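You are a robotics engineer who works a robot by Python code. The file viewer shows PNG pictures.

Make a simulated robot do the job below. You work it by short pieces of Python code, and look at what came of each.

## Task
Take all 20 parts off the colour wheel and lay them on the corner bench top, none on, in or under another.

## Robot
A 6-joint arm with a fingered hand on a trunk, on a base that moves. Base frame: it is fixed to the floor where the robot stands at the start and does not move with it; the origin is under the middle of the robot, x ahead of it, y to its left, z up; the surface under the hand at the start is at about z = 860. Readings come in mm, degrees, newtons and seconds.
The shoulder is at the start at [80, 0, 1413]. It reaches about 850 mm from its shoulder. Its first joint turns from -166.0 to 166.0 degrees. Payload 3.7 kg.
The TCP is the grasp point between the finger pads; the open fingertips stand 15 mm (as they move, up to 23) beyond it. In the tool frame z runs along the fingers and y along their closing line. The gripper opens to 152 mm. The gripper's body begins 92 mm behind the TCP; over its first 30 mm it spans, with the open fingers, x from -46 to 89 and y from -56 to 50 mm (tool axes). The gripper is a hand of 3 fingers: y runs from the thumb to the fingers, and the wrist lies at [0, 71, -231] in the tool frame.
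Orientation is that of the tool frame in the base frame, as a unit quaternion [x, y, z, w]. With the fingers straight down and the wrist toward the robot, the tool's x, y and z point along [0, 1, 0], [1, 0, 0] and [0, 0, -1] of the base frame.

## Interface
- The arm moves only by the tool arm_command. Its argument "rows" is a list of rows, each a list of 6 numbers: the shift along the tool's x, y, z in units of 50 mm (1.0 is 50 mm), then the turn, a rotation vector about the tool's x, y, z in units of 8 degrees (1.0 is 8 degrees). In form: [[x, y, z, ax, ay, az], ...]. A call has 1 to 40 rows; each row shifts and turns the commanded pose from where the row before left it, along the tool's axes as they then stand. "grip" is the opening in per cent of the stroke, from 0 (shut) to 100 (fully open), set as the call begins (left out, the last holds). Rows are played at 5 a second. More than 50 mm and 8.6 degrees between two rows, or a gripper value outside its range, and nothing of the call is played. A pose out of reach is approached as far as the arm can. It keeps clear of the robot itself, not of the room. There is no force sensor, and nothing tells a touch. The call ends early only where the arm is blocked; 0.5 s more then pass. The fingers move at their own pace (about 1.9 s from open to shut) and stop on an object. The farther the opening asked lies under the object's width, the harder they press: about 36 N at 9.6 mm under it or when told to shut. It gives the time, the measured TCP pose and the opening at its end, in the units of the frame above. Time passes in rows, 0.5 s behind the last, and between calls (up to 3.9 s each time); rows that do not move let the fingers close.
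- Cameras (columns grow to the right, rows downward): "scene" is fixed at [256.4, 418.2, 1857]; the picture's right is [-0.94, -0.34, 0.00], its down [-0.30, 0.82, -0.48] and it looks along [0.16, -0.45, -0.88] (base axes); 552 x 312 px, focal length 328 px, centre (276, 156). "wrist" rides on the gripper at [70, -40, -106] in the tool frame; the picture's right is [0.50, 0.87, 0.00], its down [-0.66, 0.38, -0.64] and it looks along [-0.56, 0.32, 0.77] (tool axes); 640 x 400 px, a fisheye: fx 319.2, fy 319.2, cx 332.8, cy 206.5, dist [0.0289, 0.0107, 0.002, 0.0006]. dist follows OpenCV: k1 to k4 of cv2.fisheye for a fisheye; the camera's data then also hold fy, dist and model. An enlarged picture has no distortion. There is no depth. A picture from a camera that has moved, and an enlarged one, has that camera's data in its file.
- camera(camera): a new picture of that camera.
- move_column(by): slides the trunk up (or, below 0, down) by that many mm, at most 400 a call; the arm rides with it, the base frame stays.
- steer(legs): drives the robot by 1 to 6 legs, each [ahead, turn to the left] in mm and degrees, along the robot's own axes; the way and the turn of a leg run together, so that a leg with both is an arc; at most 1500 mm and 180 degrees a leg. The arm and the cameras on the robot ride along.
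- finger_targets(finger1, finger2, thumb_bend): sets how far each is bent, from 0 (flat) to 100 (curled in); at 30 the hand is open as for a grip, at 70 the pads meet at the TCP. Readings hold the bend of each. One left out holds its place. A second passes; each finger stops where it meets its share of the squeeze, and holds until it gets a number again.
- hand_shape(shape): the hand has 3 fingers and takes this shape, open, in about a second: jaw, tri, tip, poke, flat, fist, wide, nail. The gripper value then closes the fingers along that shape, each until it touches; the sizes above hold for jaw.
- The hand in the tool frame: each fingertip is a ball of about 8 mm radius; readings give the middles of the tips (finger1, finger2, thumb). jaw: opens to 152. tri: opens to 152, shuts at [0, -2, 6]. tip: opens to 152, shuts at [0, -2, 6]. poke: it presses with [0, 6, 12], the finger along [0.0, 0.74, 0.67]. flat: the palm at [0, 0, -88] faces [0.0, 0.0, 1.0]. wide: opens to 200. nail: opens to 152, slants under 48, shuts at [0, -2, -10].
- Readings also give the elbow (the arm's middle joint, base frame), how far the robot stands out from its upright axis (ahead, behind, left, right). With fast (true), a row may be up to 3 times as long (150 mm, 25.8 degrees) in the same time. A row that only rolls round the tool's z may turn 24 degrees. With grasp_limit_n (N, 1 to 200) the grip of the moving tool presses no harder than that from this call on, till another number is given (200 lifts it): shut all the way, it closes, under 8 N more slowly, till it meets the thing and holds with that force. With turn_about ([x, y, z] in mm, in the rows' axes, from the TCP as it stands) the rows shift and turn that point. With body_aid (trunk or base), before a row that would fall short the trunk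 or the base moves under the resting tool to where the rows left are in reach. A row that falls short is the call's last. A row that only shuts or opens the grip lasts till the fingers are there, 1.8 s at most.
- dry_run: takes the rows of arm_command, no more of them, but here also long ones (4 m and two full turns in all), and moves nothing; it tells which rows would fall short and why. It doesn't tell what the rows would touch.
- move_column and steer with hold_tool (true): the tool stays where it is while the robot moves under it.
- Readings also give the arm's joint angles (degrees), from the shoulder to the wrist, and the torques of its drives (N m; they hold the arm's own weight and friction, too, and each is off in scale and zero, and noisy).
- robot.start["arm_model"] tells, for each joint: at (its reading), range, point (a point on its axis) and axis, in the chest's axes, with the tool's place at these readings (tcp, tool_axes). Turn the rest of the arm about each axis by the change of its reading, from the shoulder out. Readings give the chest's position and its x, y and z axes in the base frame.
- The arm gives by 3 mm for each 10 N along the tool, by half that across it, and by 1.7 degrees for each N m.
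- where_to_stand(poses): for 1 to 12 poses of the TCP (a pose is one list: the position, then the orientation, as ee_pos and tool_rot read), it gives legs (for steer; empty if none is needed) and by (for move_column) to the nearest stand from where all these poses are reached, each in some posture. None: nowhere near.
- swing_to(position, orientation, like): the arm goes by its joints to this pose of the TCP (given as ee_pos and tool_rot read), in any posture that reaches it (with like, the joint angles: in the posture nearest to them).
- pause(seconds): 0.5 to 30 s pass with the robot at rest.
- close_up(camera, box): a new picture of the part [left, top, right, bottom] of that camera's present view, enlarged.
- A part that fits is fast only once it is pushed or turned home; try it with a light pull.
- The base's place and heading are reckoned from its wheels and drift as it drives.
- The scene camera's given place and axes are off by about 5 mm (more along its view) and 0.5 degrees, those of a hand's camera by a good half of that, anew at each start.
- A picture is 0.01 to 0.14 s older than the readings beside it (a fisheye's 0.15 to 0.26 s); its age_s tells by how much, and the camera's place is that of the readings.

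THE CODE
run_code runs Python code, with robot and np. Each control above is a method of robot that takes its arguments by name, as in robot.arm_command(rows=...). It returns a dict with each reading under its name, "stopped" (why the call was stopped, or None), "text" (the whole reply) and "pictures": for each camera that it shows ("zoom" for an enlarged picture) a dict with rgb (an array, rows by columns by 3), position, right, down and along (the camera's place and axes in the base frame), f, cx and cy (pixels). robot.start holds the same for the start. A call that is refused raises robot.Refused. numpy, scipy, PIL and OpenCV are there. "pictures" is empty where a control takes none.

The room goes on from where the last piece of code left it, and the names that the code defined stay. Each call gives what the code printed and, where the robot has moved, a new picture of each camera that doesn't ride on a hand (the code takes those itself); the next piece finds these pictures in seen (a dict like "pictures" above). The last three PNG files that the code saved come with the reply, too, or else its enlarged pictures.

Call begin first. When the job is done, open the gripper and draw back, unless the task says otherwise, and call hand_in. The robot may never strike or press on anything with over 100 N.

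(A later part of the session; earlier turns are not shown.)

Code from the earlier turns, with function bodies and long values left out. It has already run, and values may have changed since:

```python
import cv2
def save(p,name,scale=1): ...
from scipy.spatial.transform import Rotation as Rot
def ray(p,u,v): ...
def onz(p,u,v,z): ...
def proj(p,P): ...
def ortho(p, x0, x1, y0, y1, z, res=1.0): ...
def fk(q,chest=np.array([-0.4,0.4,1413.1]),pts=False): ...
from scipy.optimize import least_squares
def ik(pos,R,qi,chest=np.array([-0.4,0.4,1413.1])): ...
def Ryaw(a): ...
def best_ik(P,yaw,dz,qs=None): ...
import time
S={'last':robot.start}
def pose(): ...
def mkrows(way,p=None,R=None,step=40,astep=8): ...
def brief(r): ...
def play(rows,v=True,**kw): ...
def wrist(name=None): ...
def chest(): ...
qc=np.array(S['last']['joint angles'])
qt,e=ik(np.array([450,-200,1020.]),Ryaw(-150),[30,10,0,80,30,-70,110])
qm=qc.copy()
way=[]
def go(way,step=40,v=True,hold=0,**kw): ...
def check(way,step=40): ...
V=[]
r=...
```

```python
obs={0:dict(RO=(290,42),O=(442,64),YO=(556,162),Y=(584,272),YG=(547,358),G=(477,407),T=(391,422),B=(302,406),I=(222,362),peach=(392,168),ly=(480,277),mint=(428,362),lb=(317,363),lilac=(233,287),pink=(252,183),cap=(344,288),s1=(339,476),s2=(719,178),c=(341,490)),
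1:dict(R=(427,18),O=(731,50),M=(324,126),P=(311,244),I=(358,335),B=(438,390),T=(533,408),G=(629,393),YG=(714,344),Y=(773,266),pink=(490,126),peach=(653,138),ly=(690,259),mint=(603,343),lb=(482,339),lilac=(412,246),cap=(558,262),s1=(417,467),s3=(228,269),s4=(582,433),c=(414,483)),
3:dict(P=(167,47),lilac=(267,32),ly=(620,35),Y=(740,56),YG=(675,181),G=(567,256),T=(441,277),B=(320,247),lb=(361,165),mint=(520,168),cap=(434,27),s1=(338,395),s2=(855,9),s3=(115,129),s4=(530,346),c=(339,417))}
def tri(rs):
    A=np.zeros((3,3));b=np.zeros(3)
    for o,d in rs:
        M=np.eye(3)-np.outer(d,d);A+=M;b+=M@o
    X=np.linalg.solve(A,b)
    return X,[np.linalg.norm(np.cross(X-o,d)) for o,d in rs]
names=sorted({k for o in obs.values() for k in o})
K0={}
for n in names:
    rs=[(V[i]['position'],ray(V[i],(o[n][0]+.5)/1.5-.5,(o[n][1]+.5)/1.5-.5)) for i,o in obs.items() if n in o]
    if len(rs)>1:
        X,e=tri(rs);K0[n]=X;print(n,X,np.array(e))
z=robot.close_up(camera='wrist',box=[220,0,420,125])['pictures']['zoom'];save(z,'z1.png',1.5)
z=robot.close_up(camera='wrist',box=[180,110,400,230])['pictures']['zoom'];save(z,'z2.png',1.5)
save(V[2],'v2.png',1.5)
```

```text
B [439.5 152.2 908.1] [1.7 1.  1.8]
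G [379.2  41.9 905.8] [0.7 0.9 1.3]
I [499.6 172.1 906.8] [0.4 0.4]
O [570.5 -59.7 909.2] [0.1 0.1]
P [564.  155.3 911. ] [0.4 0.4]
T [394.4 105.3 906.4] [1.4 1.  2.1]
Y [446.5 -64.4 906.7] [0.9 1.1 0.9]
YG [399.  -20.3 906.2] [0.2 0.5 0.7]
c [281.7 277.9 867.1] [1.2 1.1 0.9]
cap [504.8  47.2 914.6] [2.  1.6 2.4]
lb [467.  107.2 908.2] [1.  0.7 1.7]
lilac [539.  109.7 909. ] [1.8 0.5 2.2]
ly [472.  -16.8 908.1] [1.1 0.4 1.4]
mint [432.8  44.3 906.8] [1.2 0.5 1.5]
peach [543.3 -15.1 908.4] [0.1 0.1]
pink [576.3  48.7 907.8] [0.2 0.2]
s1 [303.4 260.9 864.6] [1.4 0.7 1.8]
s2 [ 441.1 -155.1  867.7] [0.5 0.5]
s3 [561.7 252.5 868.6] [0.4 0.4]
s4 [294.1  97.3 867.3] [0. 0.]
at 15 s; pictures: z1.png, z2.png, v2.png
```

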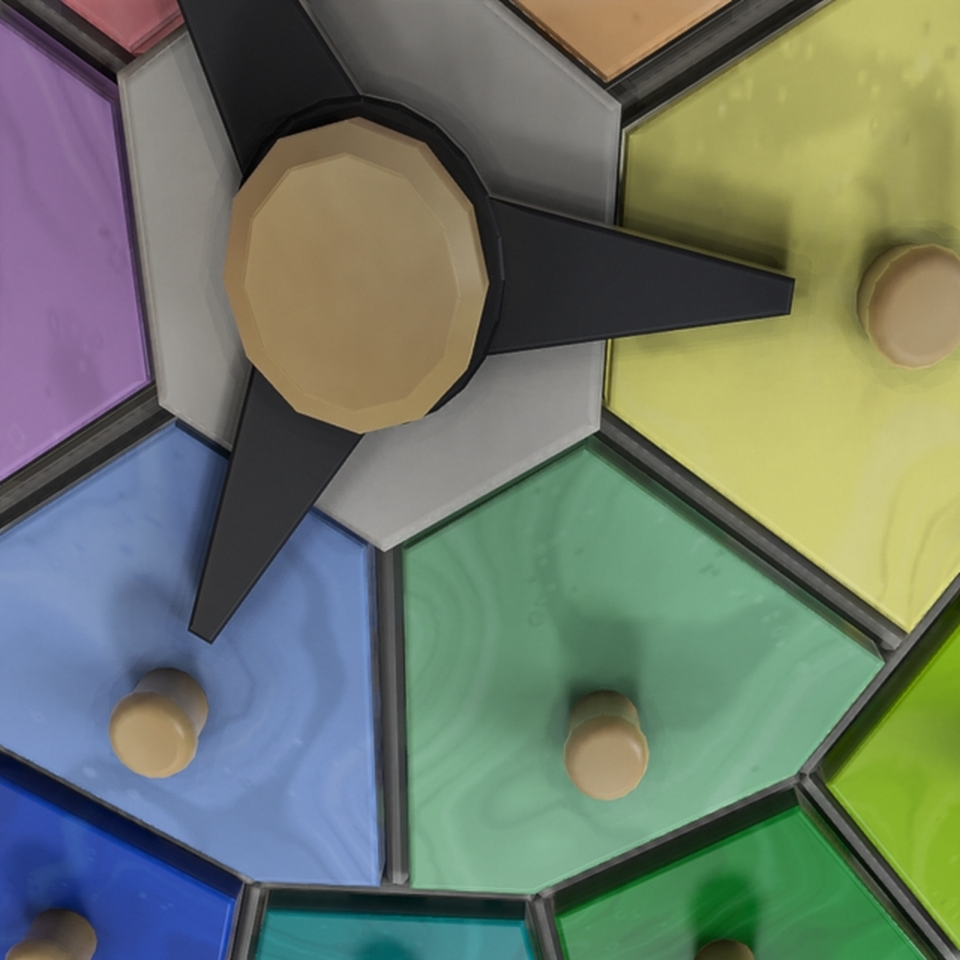

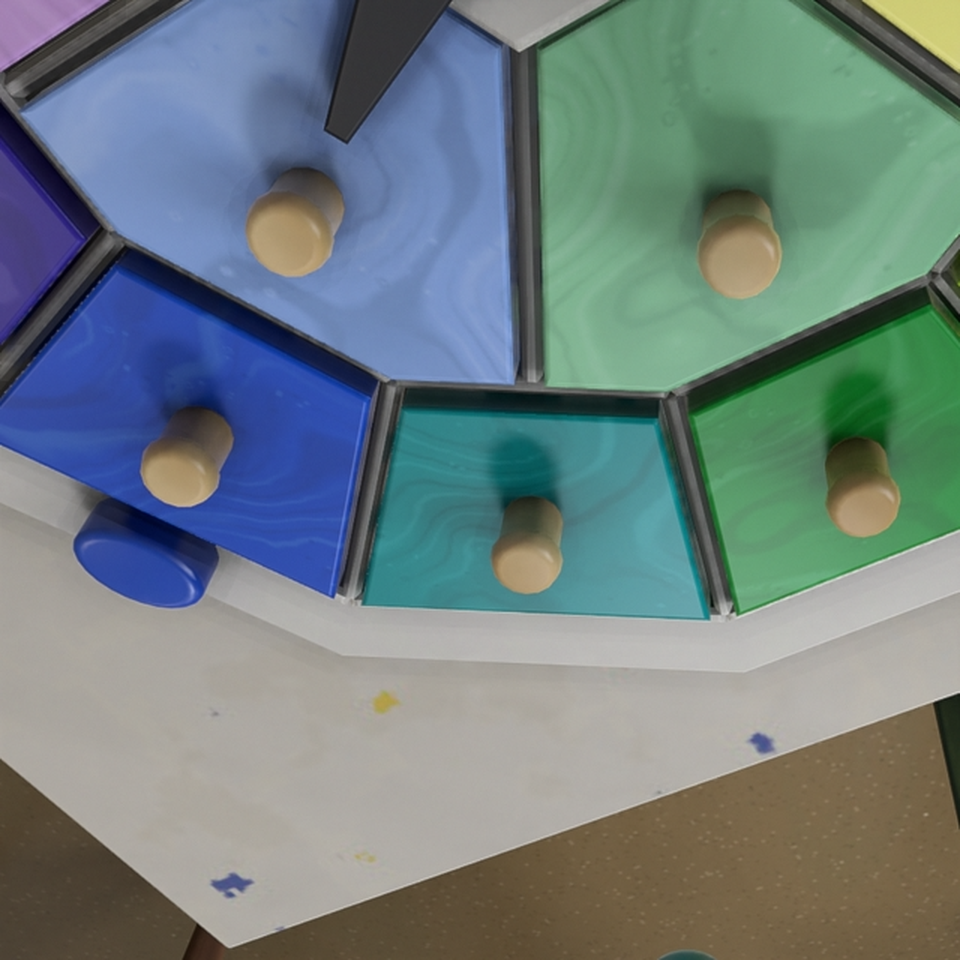

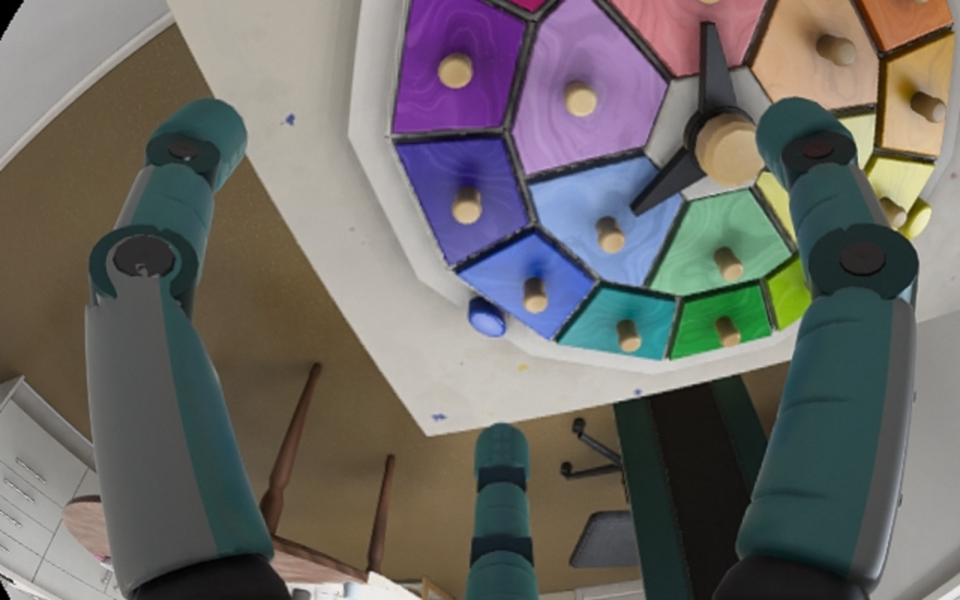

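```python
def Rt(yaw,tx=0,ty=0):
    return Rot.from_rotvec([tx,ty,0],degrees=True).as_matrix()@Ryaw(yaw)
def shoot():
    r=robot.camera(camera='wrist'); full=r['pictures']['wrist']
    zs=[robot.close_up(camera='wrist',box=b)['pictures']['zoom'] for b in ([150,0,330,150],[320,0,500,150],[130,130,330,290],[320,130,510,290])]
    return dict(full=full,zs=zs,pose=pose())
C=[shoot()]
poses=[((470,40,980),Rt(-115)),((540,60,980),Rt(-100)),((560,40,980),Rt(-158)),((520,30,980),Rt(-140,0,-20)),((520,60,990),Rt(-135,20,0)),((540,20,990),Rt(-135,-20,0)),((600,40,1000),Rt(-145,0,15)),((500,-40,980),Rt(-150))]
for P,R in poses:
    t=check([(P,R)]); 
    if 'every' not in t: print(P,t); continue
    r=go([(P,R)],hold=4)
    C.append(shoot())
print(len(C))
```

```text
t 16.7 pos [471.0, 40.7, 979.5] yaw -115.4 z-axis [    2.     2. -1000.] open 151.9 q [3.7, 15.3, 0.0, 108.8, 37.9, -103.3, 127.5]  
t 18.1 pos [540.6, 61.4, 979.7] yaw -99.9 z-axis [    2.    -0. -1000.] open 151.9 q [1.1, 28.9, 0.0, 86.3, 40.8, -103.5, 113.1]  
t 20.5 pos [560.0, 40.9, 980.3] yaw -158.1 z-axis [   -1.     6. -1000.] open 151.9 q [-1.9, 23.6, 0.0, 95.4, 13.1, -80.8, 162.5]  
t 22.3 pos [520.0, 32.0, 980.5] yaw -138.1 z-axis [ 344.    3. -939.] open 151.9 q [2.6, 5.2, 0.0, 115.0, 28.3, -70.4, 135.4]  
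t 24.0 pos [521.6, 61.3, 990.3] yaw -136.9 z-axis [   1.  341. -940.] open 151.9 q [9.3, 19.3, 0.0, 97.6, 48.8, -87.3, 142.6]  
t 25.8 pos [539.9, 22.7, 990.3] yaw -137.0 z-axis [  -1. -341. -940.] open 151.9 q [-7.5, 24.3, 0.0, 97.2, 5.9, -93.2, 139.5]  
t 27.6 pos [600.3, 40.4, 1001.7] yaw -144.2 z-axis [-258.   -2. -966.] open 151.9 q [-0.1, 44.4, 0.0, 63.0, 21.4, -87.9, 151.2]  
t 29.4 pos [499.5, -38.9, 979.6] yaw -150.3 z-axis [   -2.    -3. -1000.] open 151.9 q [11.4, 16.1, 0.0, 107.4, 24.8, -91.2, 146.7]  
9
at 29 s; pictures: scene, 091_zoom.png, 092_zoom.png, 093_zoom.png
```

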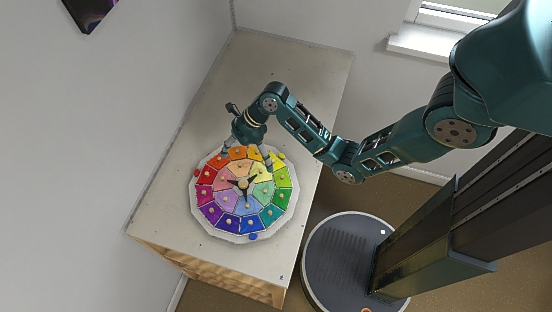

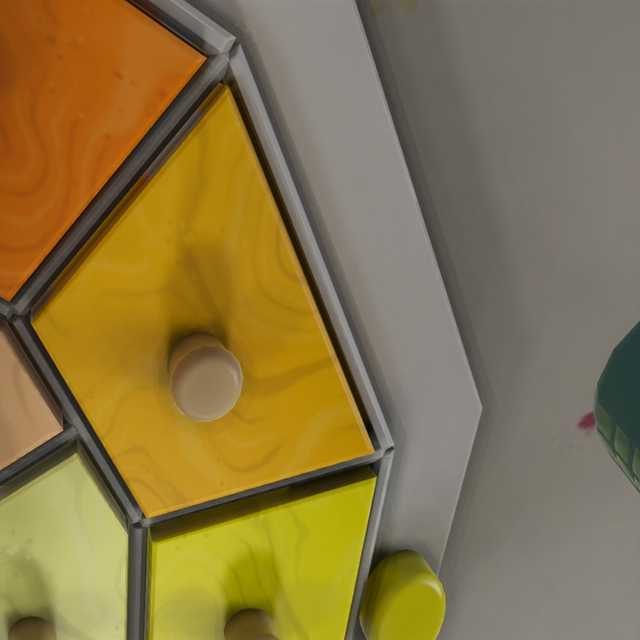

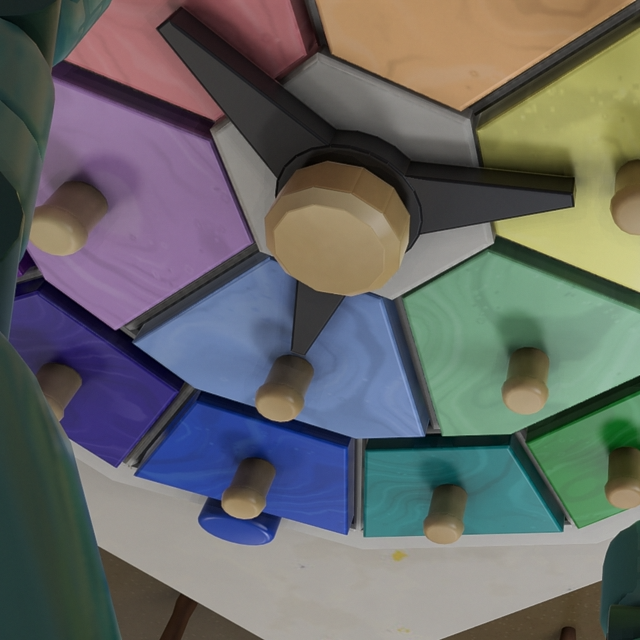

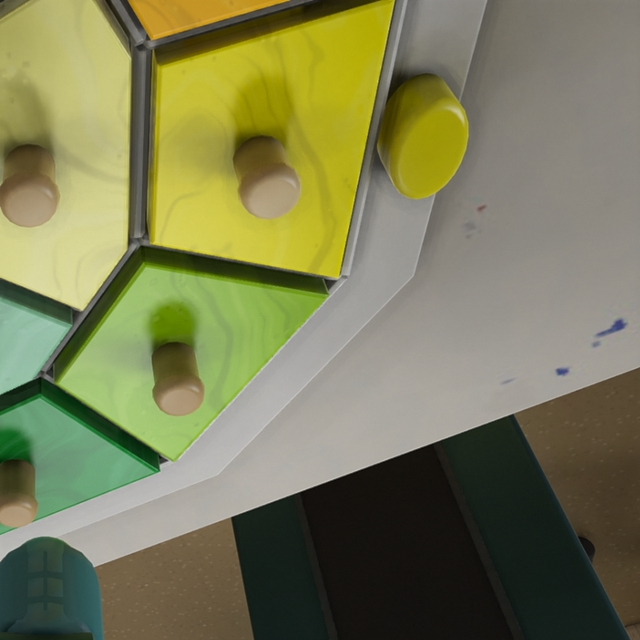

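```python
def ortho_m(p,x0,x1,y0,y1,z,res):
    xs=np.arange(x1,x0,-res); ys=np.arange(y1,y0,-res)
    X,Y=np.meshgrid(xs,ys,indexing='ij')
    P=np.c_[X.ravel(),Y.ravel(),np.full(X.size,z)]
    uv=proj(p,P).astype(np.float32)
    h,w=p['rgb'].shape[:2]
    ok=(uv[:,0]>0)&(uv[:,0]<w-1)&(uv[:,1]>0)&(uv[:,1]<h-1)&((P-p['position'])@p['along']>0)
    im=cv2.remap(p['rgb'],uv[:,0].reshape(X.shape),uv[:,1].reshape(X.shape),cv2.INTER_CUBIC)
    return im,ok.reshape(X.shape)
BX=(270,720,-180,290);RES=0.33;ZP=886
def mosaic(c,box=BX,z=ZP,res=RES):
    out=None
    for zz in c['zs']:
        im,ok=ortho_m(zz,*box,z,res)
        if out is None: out=np.zeros_like(im);m=np.zeros(ok.shape,bool)
        out[ok]=im[ok];m|=ok
    return out,m
sift=cv2.SIFT_create(contrastThreshold=0.006,edgeThreshold=8)
F=[]
for c in C:
    im,m=mosaic(c); c['o']=im
    g=cv2.cvtColor(im,cv2.COLOR_RGB2GRAY)
    kp=sift.detect(g,cv2.erode(m.astype(np.uint8),np.ones((15,15))))
    kp=[k for k in kp if 2.5<k.size<25]
    seen_=set();k2=[]
    for k in kp:
        key=(round(k.pt[0],1),round(k.pt[1],1))
        if key in seen_: continue
        seen_.add(key);k.angle=0;k2.append(k)
    kp,de=sift.compute(g,k2)
    xy=np.array([[BX[1]-k.pt[1]*RES,BX[3]-k.pt[0]*RES] for k in kp])
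    F.append((xy,de)); print(len(kp),end=' ')
from scipy.spatial import cKDTree
M=[]
for i in range(len(C)):
    for j in range(i+1,len(C)):
        bf=cv2.BFMatcher(); ms=bf.knnMatch(F[i][1],F[j][1],k=2); n=0
        for a,b in ms:
            if a.distance<0.7*b.distance and a.distance<200 and np.linalg.norm(F[i][0][a.queryIdx]-F[j][0][a.trainIdx])<18:
                M.append((i,j,a.queryIdx,a.trainIdx));n+=1
        print((i,j,n),end=' ')
save(C[3]['o'],'o3.png',0.7)
```

```text
1204 1148 1651 1550 1479 1488 1530 2397 1546 (0, 1, 161) (0, 2, 89) (0, 3, 80) (0, 4, 135) (0, 5, 122) (0, 6, 87) (0, 7, 67) (0, 8, 100) (1, 2, 165) (1, 3, 116) (1, 4, 175) (1, 5, 152) (1, 6, 166) (1, 7, 89) (1, 8, 97) (2, 3, 129) (2, 4, 140) (2, 5, 116) (2, 6, 241) (2, 7, 178) (2, 8, 84) (3, 4, 195) (3, 5, 283) (3, 6, 202) (3, 7, 216) (3, 8, 112) (4, 5, 168) (4, 6, 153) (4, 7, 134) (4, 8, 146) (5, 6, 171) (5, 7, 165) (5, 8, 100) (6, 7, 185) (6, 8, 114) (7, 8, 105)
at 29 s; pictures: o3.png
```

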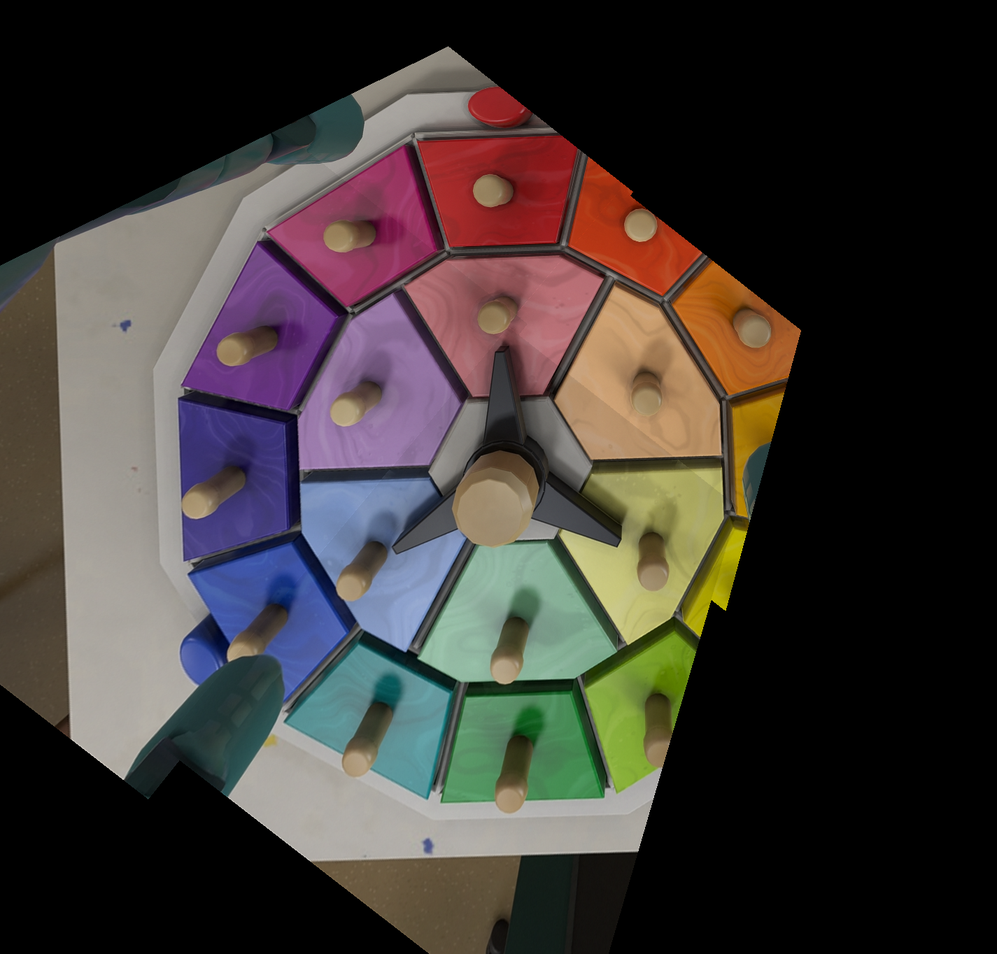

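```python
O=np.array([c['zs'][0]['position'] for c in C]); RR=np.array([c['pose'][1] for c in C])
I=np.array([m[0] for m in M]);J=np.array([m[1] for m in M])
def dirs(ii,kk):
    d=np.array([np.r_[F[i][0][k],ZP]-O[i] for i,k in zip(ii,kk)]); return d/np.linalg.norm(d,axis=1)[:,None]
D1=dirs(I,[m[2] for m in M]);D2=dirs(J,[m[3] for m in M])
nC=len(C)
def cams(x):
    dR=Rot.from_rotvec(x[3:6],degrees=True).as_matrix(); pp=x[6:].reshape(nC,6)
    o=O+RR@x[:3]+pp[:,:3]
    Rc=Rot.from_rotvec(pp[:,3:],degrees=True).as_matrix()@RR@dR@RR.transpose(0,2,1)
    return o,Rc
def pts(x):
    o,Rc=cams(x)
    d1=np.einsum('nij,nj->ni',Rc[I],D1);d2=np.einsum('nij,nj->ni',Rc[J],D2)
    n=np.cross(d1,d2);nn=np.linalg.norm(n,axis=1);b=o[J]-o[I]
    e=np.einsum('ni,ni->n',b,n)/nn
    t1=np.einsum('ni,ni->n',np.cross(b,d2),n)/nn**2
    return e,o[I]+d1*t1[:,None],nn
def res(x):
    e,X,nn=pts(x); pp=x[6:].reshape(nC,6)
    e=e/0.25; e=np.sign(e)*np.sqrt(np.log1p(e*e))
    return np.r_[e*0.6,x[:3]/3,x[3:6]/0.35,(pp[:,:3]/0.5).ravel(),(pp[:,3:]/0.1).ravel()]
s=least_squares(res,np.zeros(6+6*nC)); x=s.x
np.set_printoptions(precision=2)
print(x[:6]);print(x[6:].reshape(nC,6))
cov=np.linalg.inv(s.jac.T@s.jac);print('sd',np.sqrt(np.diag(cov))[:6])
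e,X,nn=pts(x);print(np.median(abs(e)))
ok=(abs(e)<0.3)&(nn>0.25)
h,b=np.histogram(X[ok,2],bins=np.arange(855,925,1));print([(int(bb),int(hh)) for bb,hh in zip(b,h) if hh>1])
```

```text
[-3.72  1.81  7.26 -0.08 -0.18  0.29]
[[-0.52 -0.16 -0.25 -0.01 -0.04 -0.06]
 [ 0.22 -0.2  -0.51 -0.02  0.03  0.05]
 [ 0.19  0.11  0.87  0.01  0.07 -0.03]
 [ 0.15 -0.89 -0.32 -0.06 -0.07  0.03]
 [ 0.42 -0.4  -0.19 -0.09  0.05 -0.02]
 [-1.01 -0.11  0.41  0.   -0.   -0.  ]
 [ 0.09  0.3   0.31  0.07 -0.01  0.03]
 [-0.69  0.18  0.11  0.03  0.03 -0.01]
 [ 1.15  1.18 -0.42  0.   -0.   -0.05]]
sd [0.58 0.56 0.85 0.09 0.09 0.11]
0.12679054033336837
[(857, 6), (858, 5), (859, 15), (875, 4), (876, 3), (878, 2), (882, 9), (883, 19), (884, 4), (885, 3), (886, 37), (887, 194), (888, 1192), (889, 315), (890, 42), (891, 9), (892, 3), (893, 3), (896, 2), (903, 4), (904, 5), (915, 3)]
at 29 s; pictures: none, as the robot has not moved
```

```python
HE=x[:6].copy()
def fix(p,R=None,extra=None):
    if R is None: R=pose()[1]
    dR=R@Rot.from_rotvec(HE[3:],degrees=True).as_matrix()@R.T
    q=dict(p); q['position']=p['position']+R@HE[:3]
    if extra is not None:
        dR=Rot.from_rotvec(extra[3:],degrees=True).as_matrix()@dR; q['position']=q['position']+extra[:3]
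    for k in('right','down','along'): q[k]=dR@p[k]
    return q
CF=[dict(full=fix(c['full'],c['pose'][1],e_),zs=[fix(z,c['pose'][1],e_) for z in c['zs']]) for c,e_ in zip(C,x[6:].reshape(nC,6))]
def wz(box): return fix(robot.close_up(camera='wrist',box=box)['pictures']['zoom'])
def draw_ball(im,p,c,r,col):
    d=c-p['position'];L=np.linalg.norm(d);d/=L
    a=np.cross(d,[0.3,0.5,0.8]);a/=np.linalg.norm(a);b=np.cross(d,a)
    t=np.linspace(0,2*np.pi,60);rr=r/np.sqrt(1-(r/L)**2)
    uv=proj(p,c+rr*(np.outer(np.cos(t),a)+np.outer(np.sin(t),b)))
    cv2.polylines(im,[np.round(uv*8).astype(np.int32)],True,col,1,cv2.LINE_AA,3)
P,R=pose(); tips=np.array(S['last']['fingertips'])@R.T+P
ims=[]
for box in ([80,50,190,160],[280,260,390,370],[480,50,590,160]):
    z0=robot.close_up(camera='wrist',box=box)['pictures']['zoom']; z=fix(z0); im=z['rgb'].copy()
    for t_ in tips:
        if (t_-z['position'])@z['along']>0.8*np.linalg.norm(t_-z['position']):
            draw_ball(im,z,t_,8,(255,255,0)); draw_ball(im,z0,t_,8,(255,0,0))
    ims.append(im)
save(np.hstack(ims),'tips.png',0.8)
# median top views
def med(z,box=(300,710,-160,250),res=0.4):
    st=[]
    for c in CF:
        im,m=mosaic(c,box,z,res); im=im.astype(np.float32); im[~m]=np.nan; st.append(im)
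    import warnings
    with warnings.catch_warnings():
        warnings.simplefilter('ignore'); return np.nan_to_num(np.nanmedian(np.array(st),0)).astype(np.uint8)
save(med(888.5),'m888.png'); save(med(904),'m904.png')
```

```text
at 29 s; pictures: tips.png, m888.png, m904.png
```

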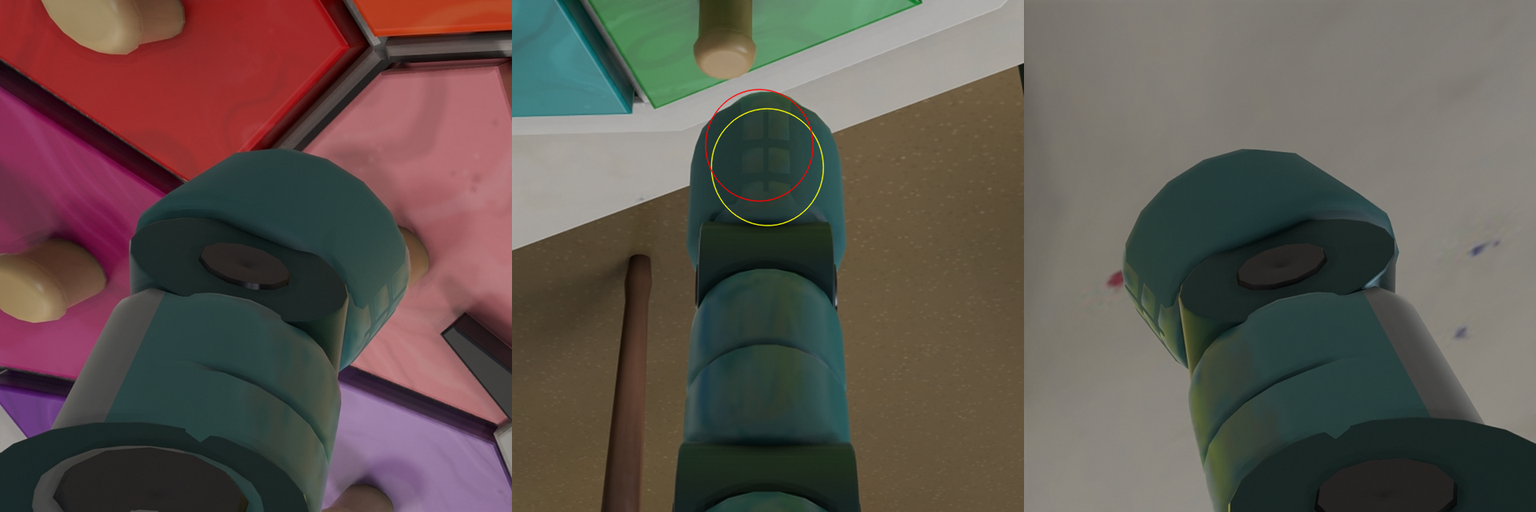

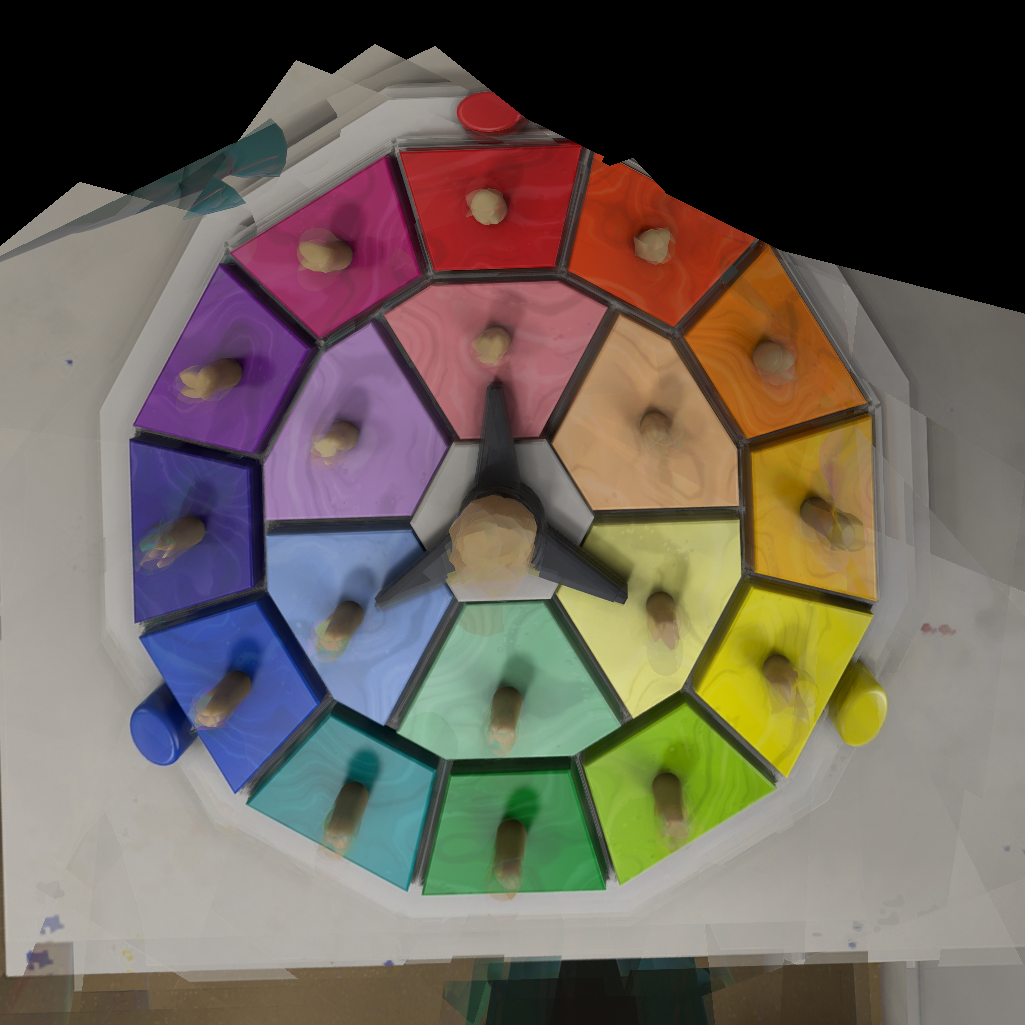

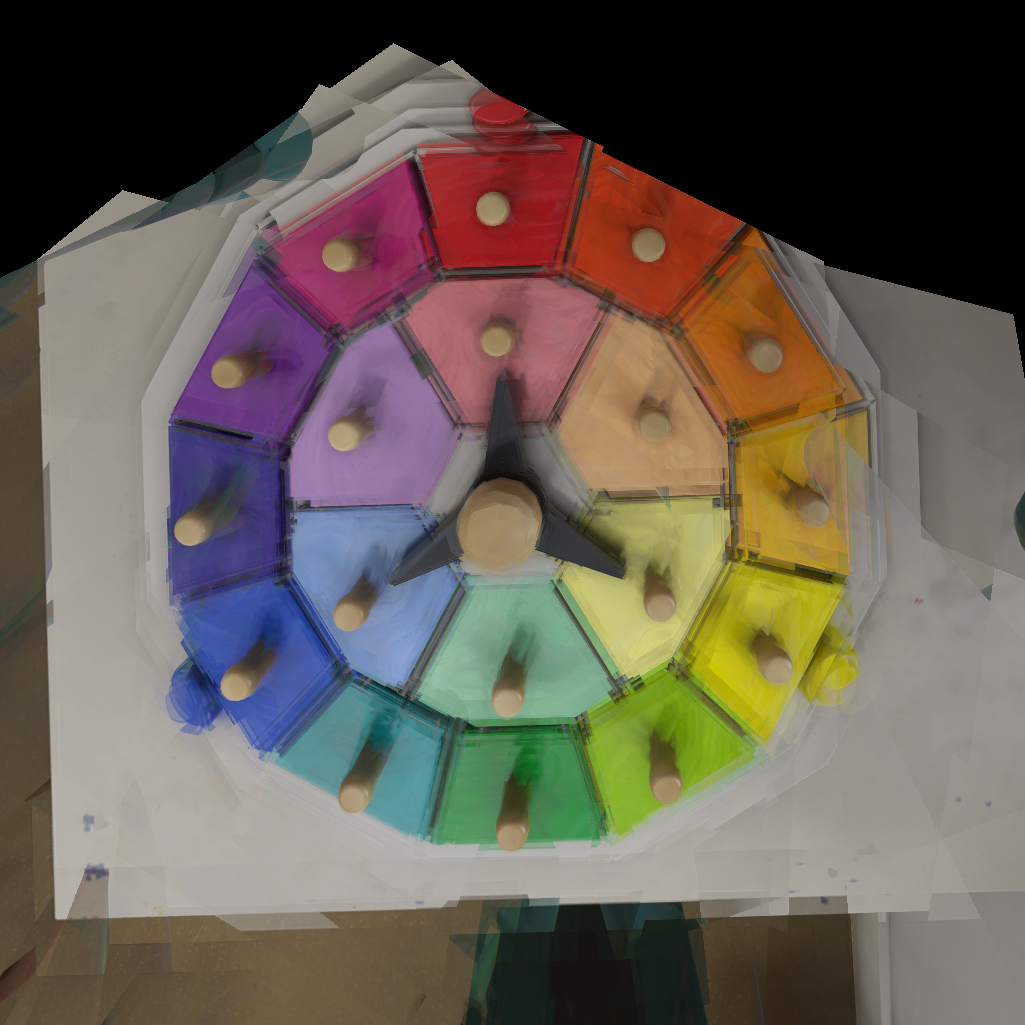

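```python
CEN=np.array([502.0,49.3]);A0=1.75
outer=['R','M','P','I','B','T','G','YG','Y','YO','O','RO'];inner=['pink','lilac','lb','mint','ly','peach']
KN={}
for i,n in enumerate(outer): a=A0+30*i; KN[n]=dict(p=CEN+125*np.array([np.cos(np.radians(a)),np.sin(np.radians(a))]),a=a,kind='o')
for i,n in enumerate(inner): a=A0+60*i; KN[n]=dict(p=CEN+72*np.array([np.cos(np.radians(a)),np.sin(np.radians(a))]),a=a,kind='i')
print({n:k['p'].round(1).tolist() for n,k in KN.items()})
def zoomat(P,half=40,cam='wrist'):
    full=fix(robot.camera(camera=cam)['pictures'][cam]) if cam=='wrist' else robot.camera(camera=cam)['pictures'][cam]
    u,v=proj(full,P)[0];h,w=full['rgb'].shape[:2]
    u=np.clip(u,half,w-half);v=np.clip(v,half,h-half)
    z=robot.close_up(camera=cam,box=[int(u-half),int(v-half),int(u+half),int(v+half)])['pictures']['zoom']
    return fix(z) if cam=='wrist' else z
way=[((600,-60,980),Rt(-160)),((610,-70,950),Rt(-170,18,12))]
print(check(way))
go(way,hold=3)
wrist('w.png')
z=zoomat((502,49.3,900),55);save(z,'z.png',1.5)
```

```text
{'R': [626.9, 53.1], 'M': [608.3, 115.1], 'P': [561.2, 159.4], 'I': [498.2, 174.2], 'B': [436.2, 155.6], 'T': [391.9, 108.5], 'G': [377.1, 45.5], 'YG': [395.7, -16.5], 'Y': [442.8, -60.8], 'YO': [505.8, -75.6], 'O': [567.8, -57.0], 'RO': [612.1, -9.9], 'pink': [574.0, 51.5], 'lilac': [536.1, 112.7], 'lb': [464.1, 110.5], 'mint': [430.0, 47.1], 'ly': [467.9, -14.1], 'peach': [539.9, -11.9]}
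every row is in reach
t 31.3 pos [610.1, -67.8, 950.2] yaw -168.4 z-axis [-206.  308. -929.] open 151.9 q [16.7, 45.7, 0.0, 46.5, 30.4, -72.0, 156.1]
at 31 s; pictures: scene, w.png, z.png
```

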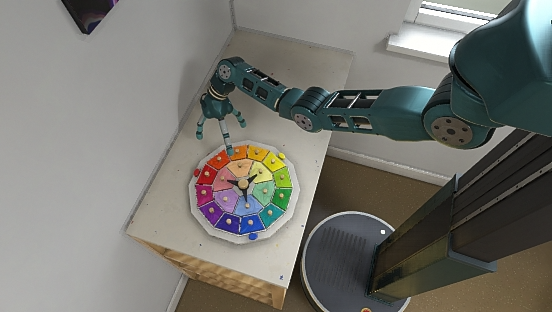

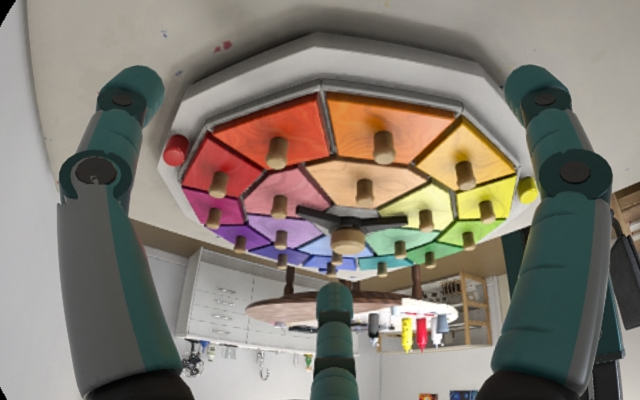

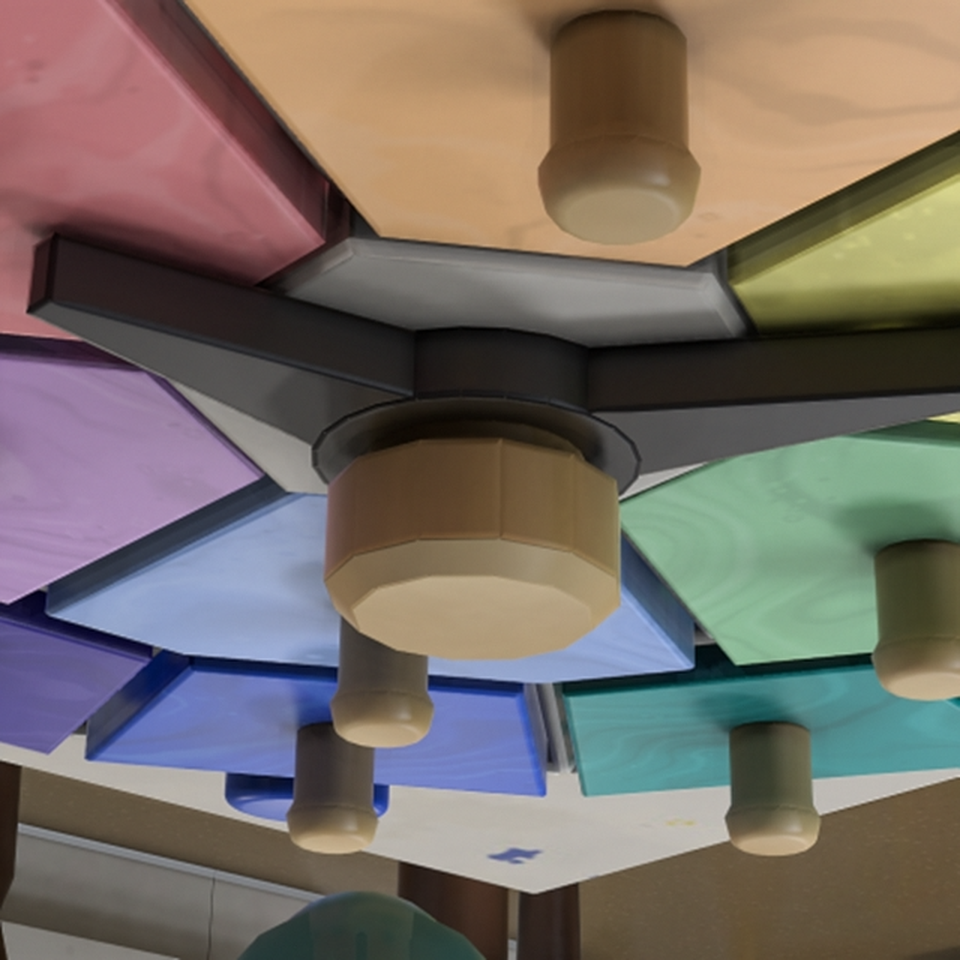

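```python
def draw_circ(im,p,c,r,col):
    t=np.linspace(0,2*np.pi,60)
    uv=proj(p,np.array(c)+r*np.c_[np.cos(t),np.sin(t),0*t])
    cv2.polylines(im,[np.round(uv*8).astype(np.int32)],True,col,1,cv2.LINE_AA,3)
def on_axis(p,u,v,c,r):
    # height where ray is at radius r from vertical axis at c (near side)
    d=ray(p,u,v);o=p['position'];a=d[:2]@d[:2];b=2*d[:2]@(o[:2]-c);cc=(o[:2]-c)@(o[:2]-c)-r*r
    t=(-b-np.sqrt(b*b-4*a*cc))/(2*a);return (o+t*d)
for n,(u,v),r_ in [('hub bottom',(490,328),18),('hub top',(490,397),18),('cap bottom',(490,437),16),('cap edge',(490,539),16),('cap top',(485,576),12.5)]:
    print(n,on_axis(z,u/1.5,v/1.5,CEN,r_))
for n,(u,v),r_ in [('base',(620,10),6),('neck',(620,135),6),('top',(620,185),4.7)]:
    print(n,on_axis(z,u/1.5,v/1.5,KN['peach']['p'],r_))
im=z['rgb'].copy()
for r_,h in [(18,890.5),(18,898.5),(16,901),(16,912),(12.5,915)]: draw_circ(im,z,(*CEN,h),r_,(0,255,0))
for r_,h in [(6,888.5),(6.8,904),(4.7,906.5)]: draw_circ(im,z,(*KN['peach']['p'],h),r_,(0,255,0))
save(im,'z.png',1.5)
z2=zoomat((*KN['O']['p']+np.array([20,-30]),875),60);save(z2,'z2.png',1.5)
```

```text
hub bottom [512.92  34.99 891.35]
hub top [512.84  34.93 899.19]
cap bottom [511.47  36.4  902.75]
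cap edge [511.36  36.32 913.9 ]
cap top [509.39  39.22 916.5 ]
base [544.22 -16.07 890.65]
neck [544.31 -15.98 902.83]
top [543.43 -15.01 906.79]
at 31 s; pictures: z.png, z2.png
```

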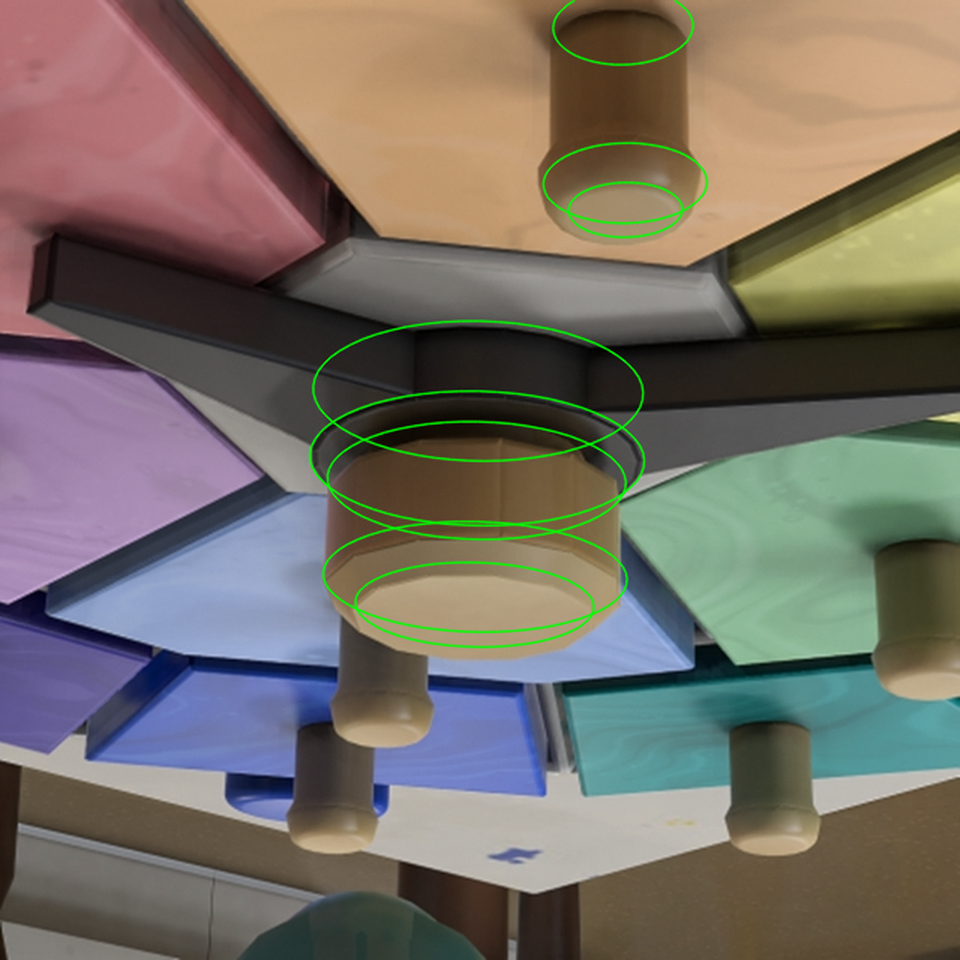

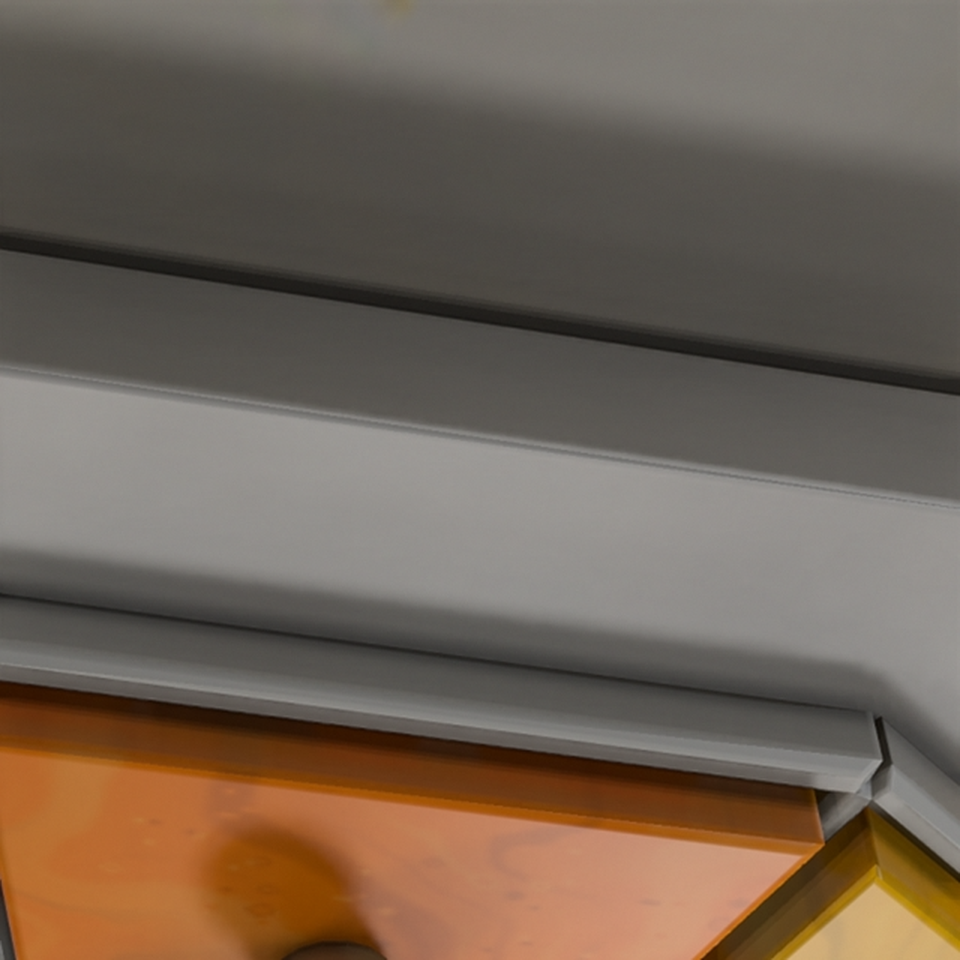

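```python
def azim(P): return np.degrees(np.arctan2(P[1],P[0]-80))
def Rphi(P,phi): return Ryaw(phi-180+azim(P))
go([((590,-80,1000),Rt(-160)),((540,-150,1080),Rphi((540,-150),20))],hold=1)
r=robot.move_column(by=-100); S['last']=r; brief(r); print(r['chest position'])
r=robot.pause(seconds=.5); S['last']=r; brief(r)
S['cmd']=(S['cmd'][0]+[0,0,-100],S['cmd'][1])
W=[]
for P in [(540,-150,1000),(520,-330,1000),(430,-450,1000)]:
    way=[(P,Rphi(P,20))];t=check(way);print(t)
    if 'every' in t:
        go(way,hold=3); W.append(fix(wrist()))
ims=[ortho(w,220,860,-720,0,859,1.0) for w in W]
save(np.hstack(ims[1:]),'o.png')
save(W[-1],'w.png')
```

```text
t 33.1 pos [540.6, -150.1, 1080.1] yaw -178.4 z-axis [    7.    -1. -1000.] open 151.9 q [21.3, 32.3, 0.0, 104.6, 14.8, -98.5, 164.3]  
t 34.9 pos [539.9, -148.1, 980.8] yaw -178.1 z-axis [    3.     0. -1000.] open 151.9 q [21.2, 32.1, 0.0, 104.3, 14.8, -98.2, 164.2]  
[-0.4, 0.4, 1316.5]
t 35.4 pos [539.8, -148.2, 980.3] yaw -178.1 z-axis [    3.     0. -1000.] open 151.9 q [21.2, 32.1, 0.0, 104.3, 14.8, -98.2, 164.1]  
every row is in reach
t 36.2 pos [540.4, -148.6, 1000.2] yaw -178.1 z-axis [    3.     0. -1000.] open 151.9 q [21.2, 34.2, 0.0, 105.4, 14.9, -101.4, 165.0]  
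every row is in reach
t 37.9 pos [519.5, -329.0, 1000.9] yaw 163.0 z-axis [    2.     4. -1000.] open 151.9 q [39.8, 43.1, 0.0, 86.6, 14.5, -91.8, 162.7]  
every row is in reach
t 39.8 pos [429.3, -447.7, 999.8] yaw 147.9 z-axis [   -1.    -3. -1000.] open 151.9 q [54.8, 46.1, 0.0, 80.0, 14.2, -88.4, 161.9]
at 40 s; pictures: scene, o.png, w.png
```

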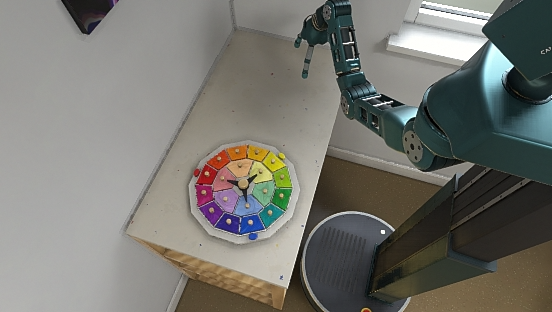

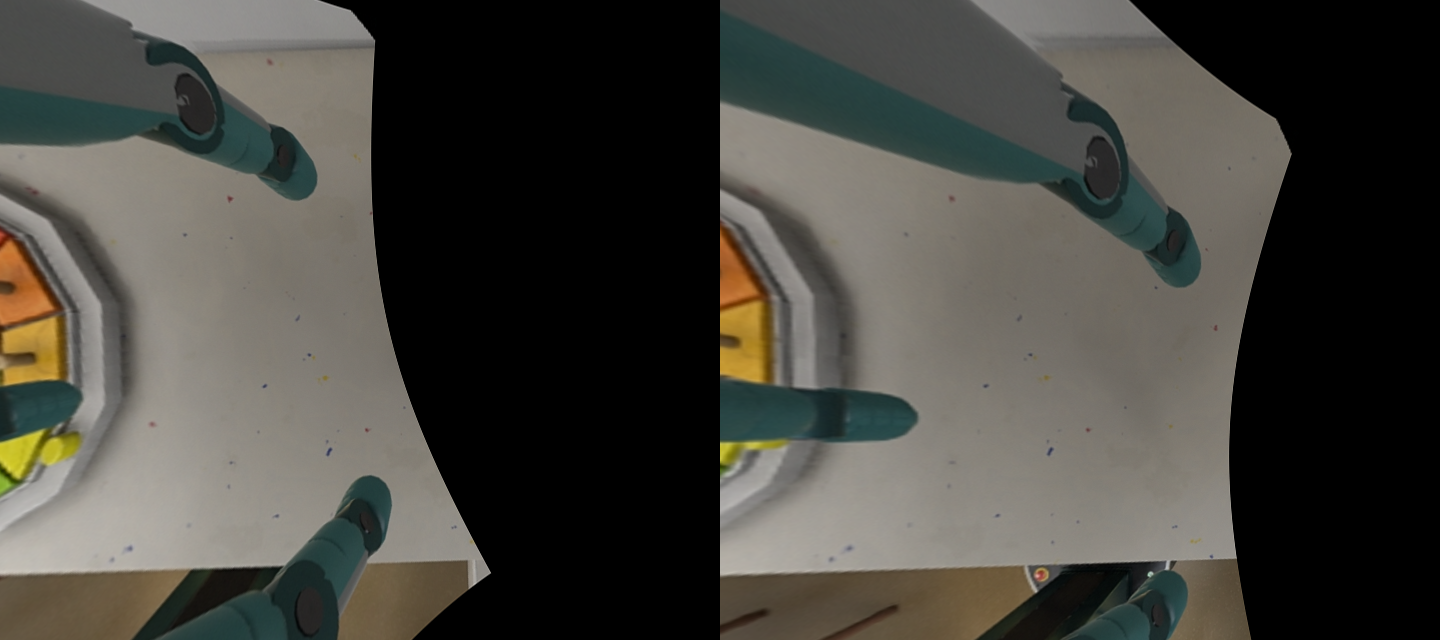

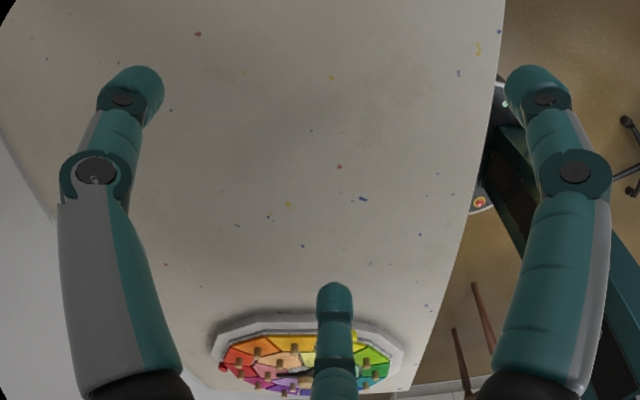

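```python
def feas(r_,phi,z,cz):
    P=np.array([80+r_,0,z]);q,e=ik(P,Rphi(P,phi),[0,30,0,90,20,-80,170-phi],np.array([-0.4,0.4,cz]))
    return e<0.1 and 22<q[3]<144 and q[5]>-112 and q[6]<170
for cz in [1316,1266]:
    print('chest',cz)
    for r_ in [280,300,330,360,400,450,500,550,580,600,615,630,640]:
        ok=[phi for phi in range(5,95,5) if feas(r_,phi,880,cz) and feas(r_,phi,945,cz)]
        print(r_,(min(ok),max(ok)) if ok else None,end='; ')
    print()
try:
    import shapely;print('shapely')
except Exception as e_: print(e_)
```

```text
chest 1316
280 None; 300 (15, 35); 330 (15, 40); 360 (15, 45); 400 (15, 55); 450 (15, 65); 500 (15, 80); 550 (15, 90); 580 (10, 75); 600 (10, 60); 615 (10, 45); 630 (10, 25); 640 None; 
chest 1266
280 None; 300 None; 330 None; 360 None; 400 (20, 25); 450 (15, 50); 500 (15, 65); 550 (15, 85); 580 (15, 90); 600 (10, 70); 615 (10, 60); 630 (10, 45); 640 (10, 35); 
No module named 'shapely'
at 40 s; pictures: none, as the robot has not moved
```

```python
from scipy.optimize import minimize
SH={'o':np.array([[23.5,36.5],[-24.5,24.5],[-24.5,-24.5],[23.5,-36.5]]),
    'i':np.array([[23.5,25.5],[12,45],[-40,18.5],[-40,-18.5],[12,-45],[23.5,-25.5]])}
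pp_=[]
for a in (0,120,240):
    for s_ in (-6,6): pp_.append([58*np.cos(np.radians(a+s_)),58*np.sin(np.radians(a+s_))])
SH['p']=np.array(pp_); SH['c']=19*np.c_[np.cos(np.arange(6)*np.pi/3),np.sin(np.arange(6)*np.pi/3)]
KN['ptr']=dict(p=CEN.copy(),a=A0,kind='p');KN['cap']=dict(p=CEN.copy(),a=0,kind='c')
NM=list(KN)
def pad(s):
    if len(s)==6: return s
    return np.array([s[0],s[1],s[2],s[3],s[3]*.67+s[0]*.33+[.05,0],s[3]*.33+s[0]*.67+[.05,0]])
SV=np.array([pad(SH[KN[n]['kind']]) for n in NM])
def normals(V_):
    e=np.roll(V_,-1,-2)-V_;n=np.stack([e[...,1],-e[...,0]],-1);return n/np.linalg.norm(n,axis=-1,keepdims=True)
SN=normals(SV)
def phimax(r_): return np.interp(r_,[300,330,360,400,450,500,550,580,600,615,628],[32,38,43,52,62,70,72,68,55,40,22])
PK=np.array([KN[n]['p'] for n in NM]);AZP=np.degrees(np.arctan2(PK[:,1],PK[:,0]-80));RP=np.hypot(PK[:,0]-80,PK[:,1]);AA=np.array([KN[n]['a'] for n in NM])
def state(X):
    r_,az,u,v=X.T
    fp=16+u*(phimax(RP)-16); fp[18]=47
    fl=16+v*(phimax(r_)-16)
    th=AA+az-AZP+fl-fp
    pos=np.c_[80+r_*np.cos(np.radians(az)),r_*np.sin(np.radians(az))]
    return pos,th,fp,fl
def polys(pos,th):
    c,s_=np.cos(np.radians(th)),np.sin(np.radians(th));Rm=np.array([[c,-s_],[s_,c]]).transpose(2,0,1)
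    return np.einsum('nij,nkj->nki',Rm,SV)+pos[:,None],np.einsum('nij,nkj->nki',Rm,SN)
def gaps(pos,th):
    Vv,Nn=polys(pos,th)
    d=np.einsum('iek,jvk->ijev',Nn,Vv).min(3)-np.einsum('iek,iek->ie',Nn,Vv)[:,None]
    g=d.max(2);g=np.maximum(g,g.T);np.fill_diagonal(g,999)
    edge=(Vv[...,0]-(285-0.031*Vv[...,1])).min(1)
    # wheel
    e=np.roll(Vv,-1,1)-Vv;t=np.clip(((CEN-Vv)*e).sum(-1)/(e*e).sum(-1),0,1)
    wh=np.linalg.norm(Vv+t[...,None]*e-CEN,axis=-1).min(1)-181
    return g,edge,wh
def cost_i(pos,th,G):
    g,edge,wh=gaps(pos,th)
    return (np.maximum(G-g,0)**2).sum(1),np.maximum(G+2-edge,0)**2+np.maximum(G-wh,0)**2+np.maximum(-530-pos[:,1],0)**2
def cost(X,G):
    pos,th,_,_=state(X);a,b=cost_i(pos,th,G);return a.sum()/2+b.sum()
rng=np.random.default_rng(0)
lo=np.array([305,-70,0,0]);hi=np.array([622,-2,1,1])
def anneal(G,N=40000,X=None,T0=300):
    if X is None: X=lo+(hi-lo)*rng.random((20,4))
    c=cost(X,G)
    for it in range(N):
        T=T0*(0.3/T0)**(it/N);Y=X.copy();i=rng.integers(20);u=rng.random()
        if u<0.08:
            j=rng.integers(20);Y[[i,j],:2]=Y[[j,i],:2]
        elif u<0.12: Y[i]=lo+(hi-lo)*rng.random(4)
        else: Y[i]=np.clip(Y[i]+rng.normal(size=4)*[10,1.2,.15,.15]*rng.choice([1,.3]),lo,hi)
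        c2=cost(Y,G)
        if c2<c or rng.random()<np.exp((c-c2)/T): X,c=Y,c2
    return X,c
t0=time.time();X,c=anneal(20,60000);pos,th,fp,fl=state(X);g,edge,wh=gaps(pos,th);print(time.time()-t0,c,g.min(),edge.min(),wh.min())
def drawlay(pos,th,name):
    im=np.full((620,1000,3),230,np.uint8);f=lambda P:np.round(np.c_[320-P[:,1],850-P[:,0]]).astype(np.int32)
    cv2.polylines(im,[f(np.array([[276,290],[305,-650],[823,-640],[794,305]]))],True,(0,0,0))
    cv2.circle(im,tuple(int(v) for v in f(CEN[None])[0]),181,(0,0,0))
    Vv,_=polys(pos,th)
    for n,v,p in zip(NM,Vv,pos):
        cv2.polylines(im,[f(v)],True,(200,0,0));cv2.putText(im,n,tuple(int(a) for a in f(p[None])[0]-[10,0]),0,.4,(0,0,0))
    save(im,name)
drawlay(pos,th,'lay.png')
```

```text
83.06681370735168 0.5464850307918001 19.625264624172587 21.808294351610982 20.237094319638203
at 40 s; pictures: lay.png
```

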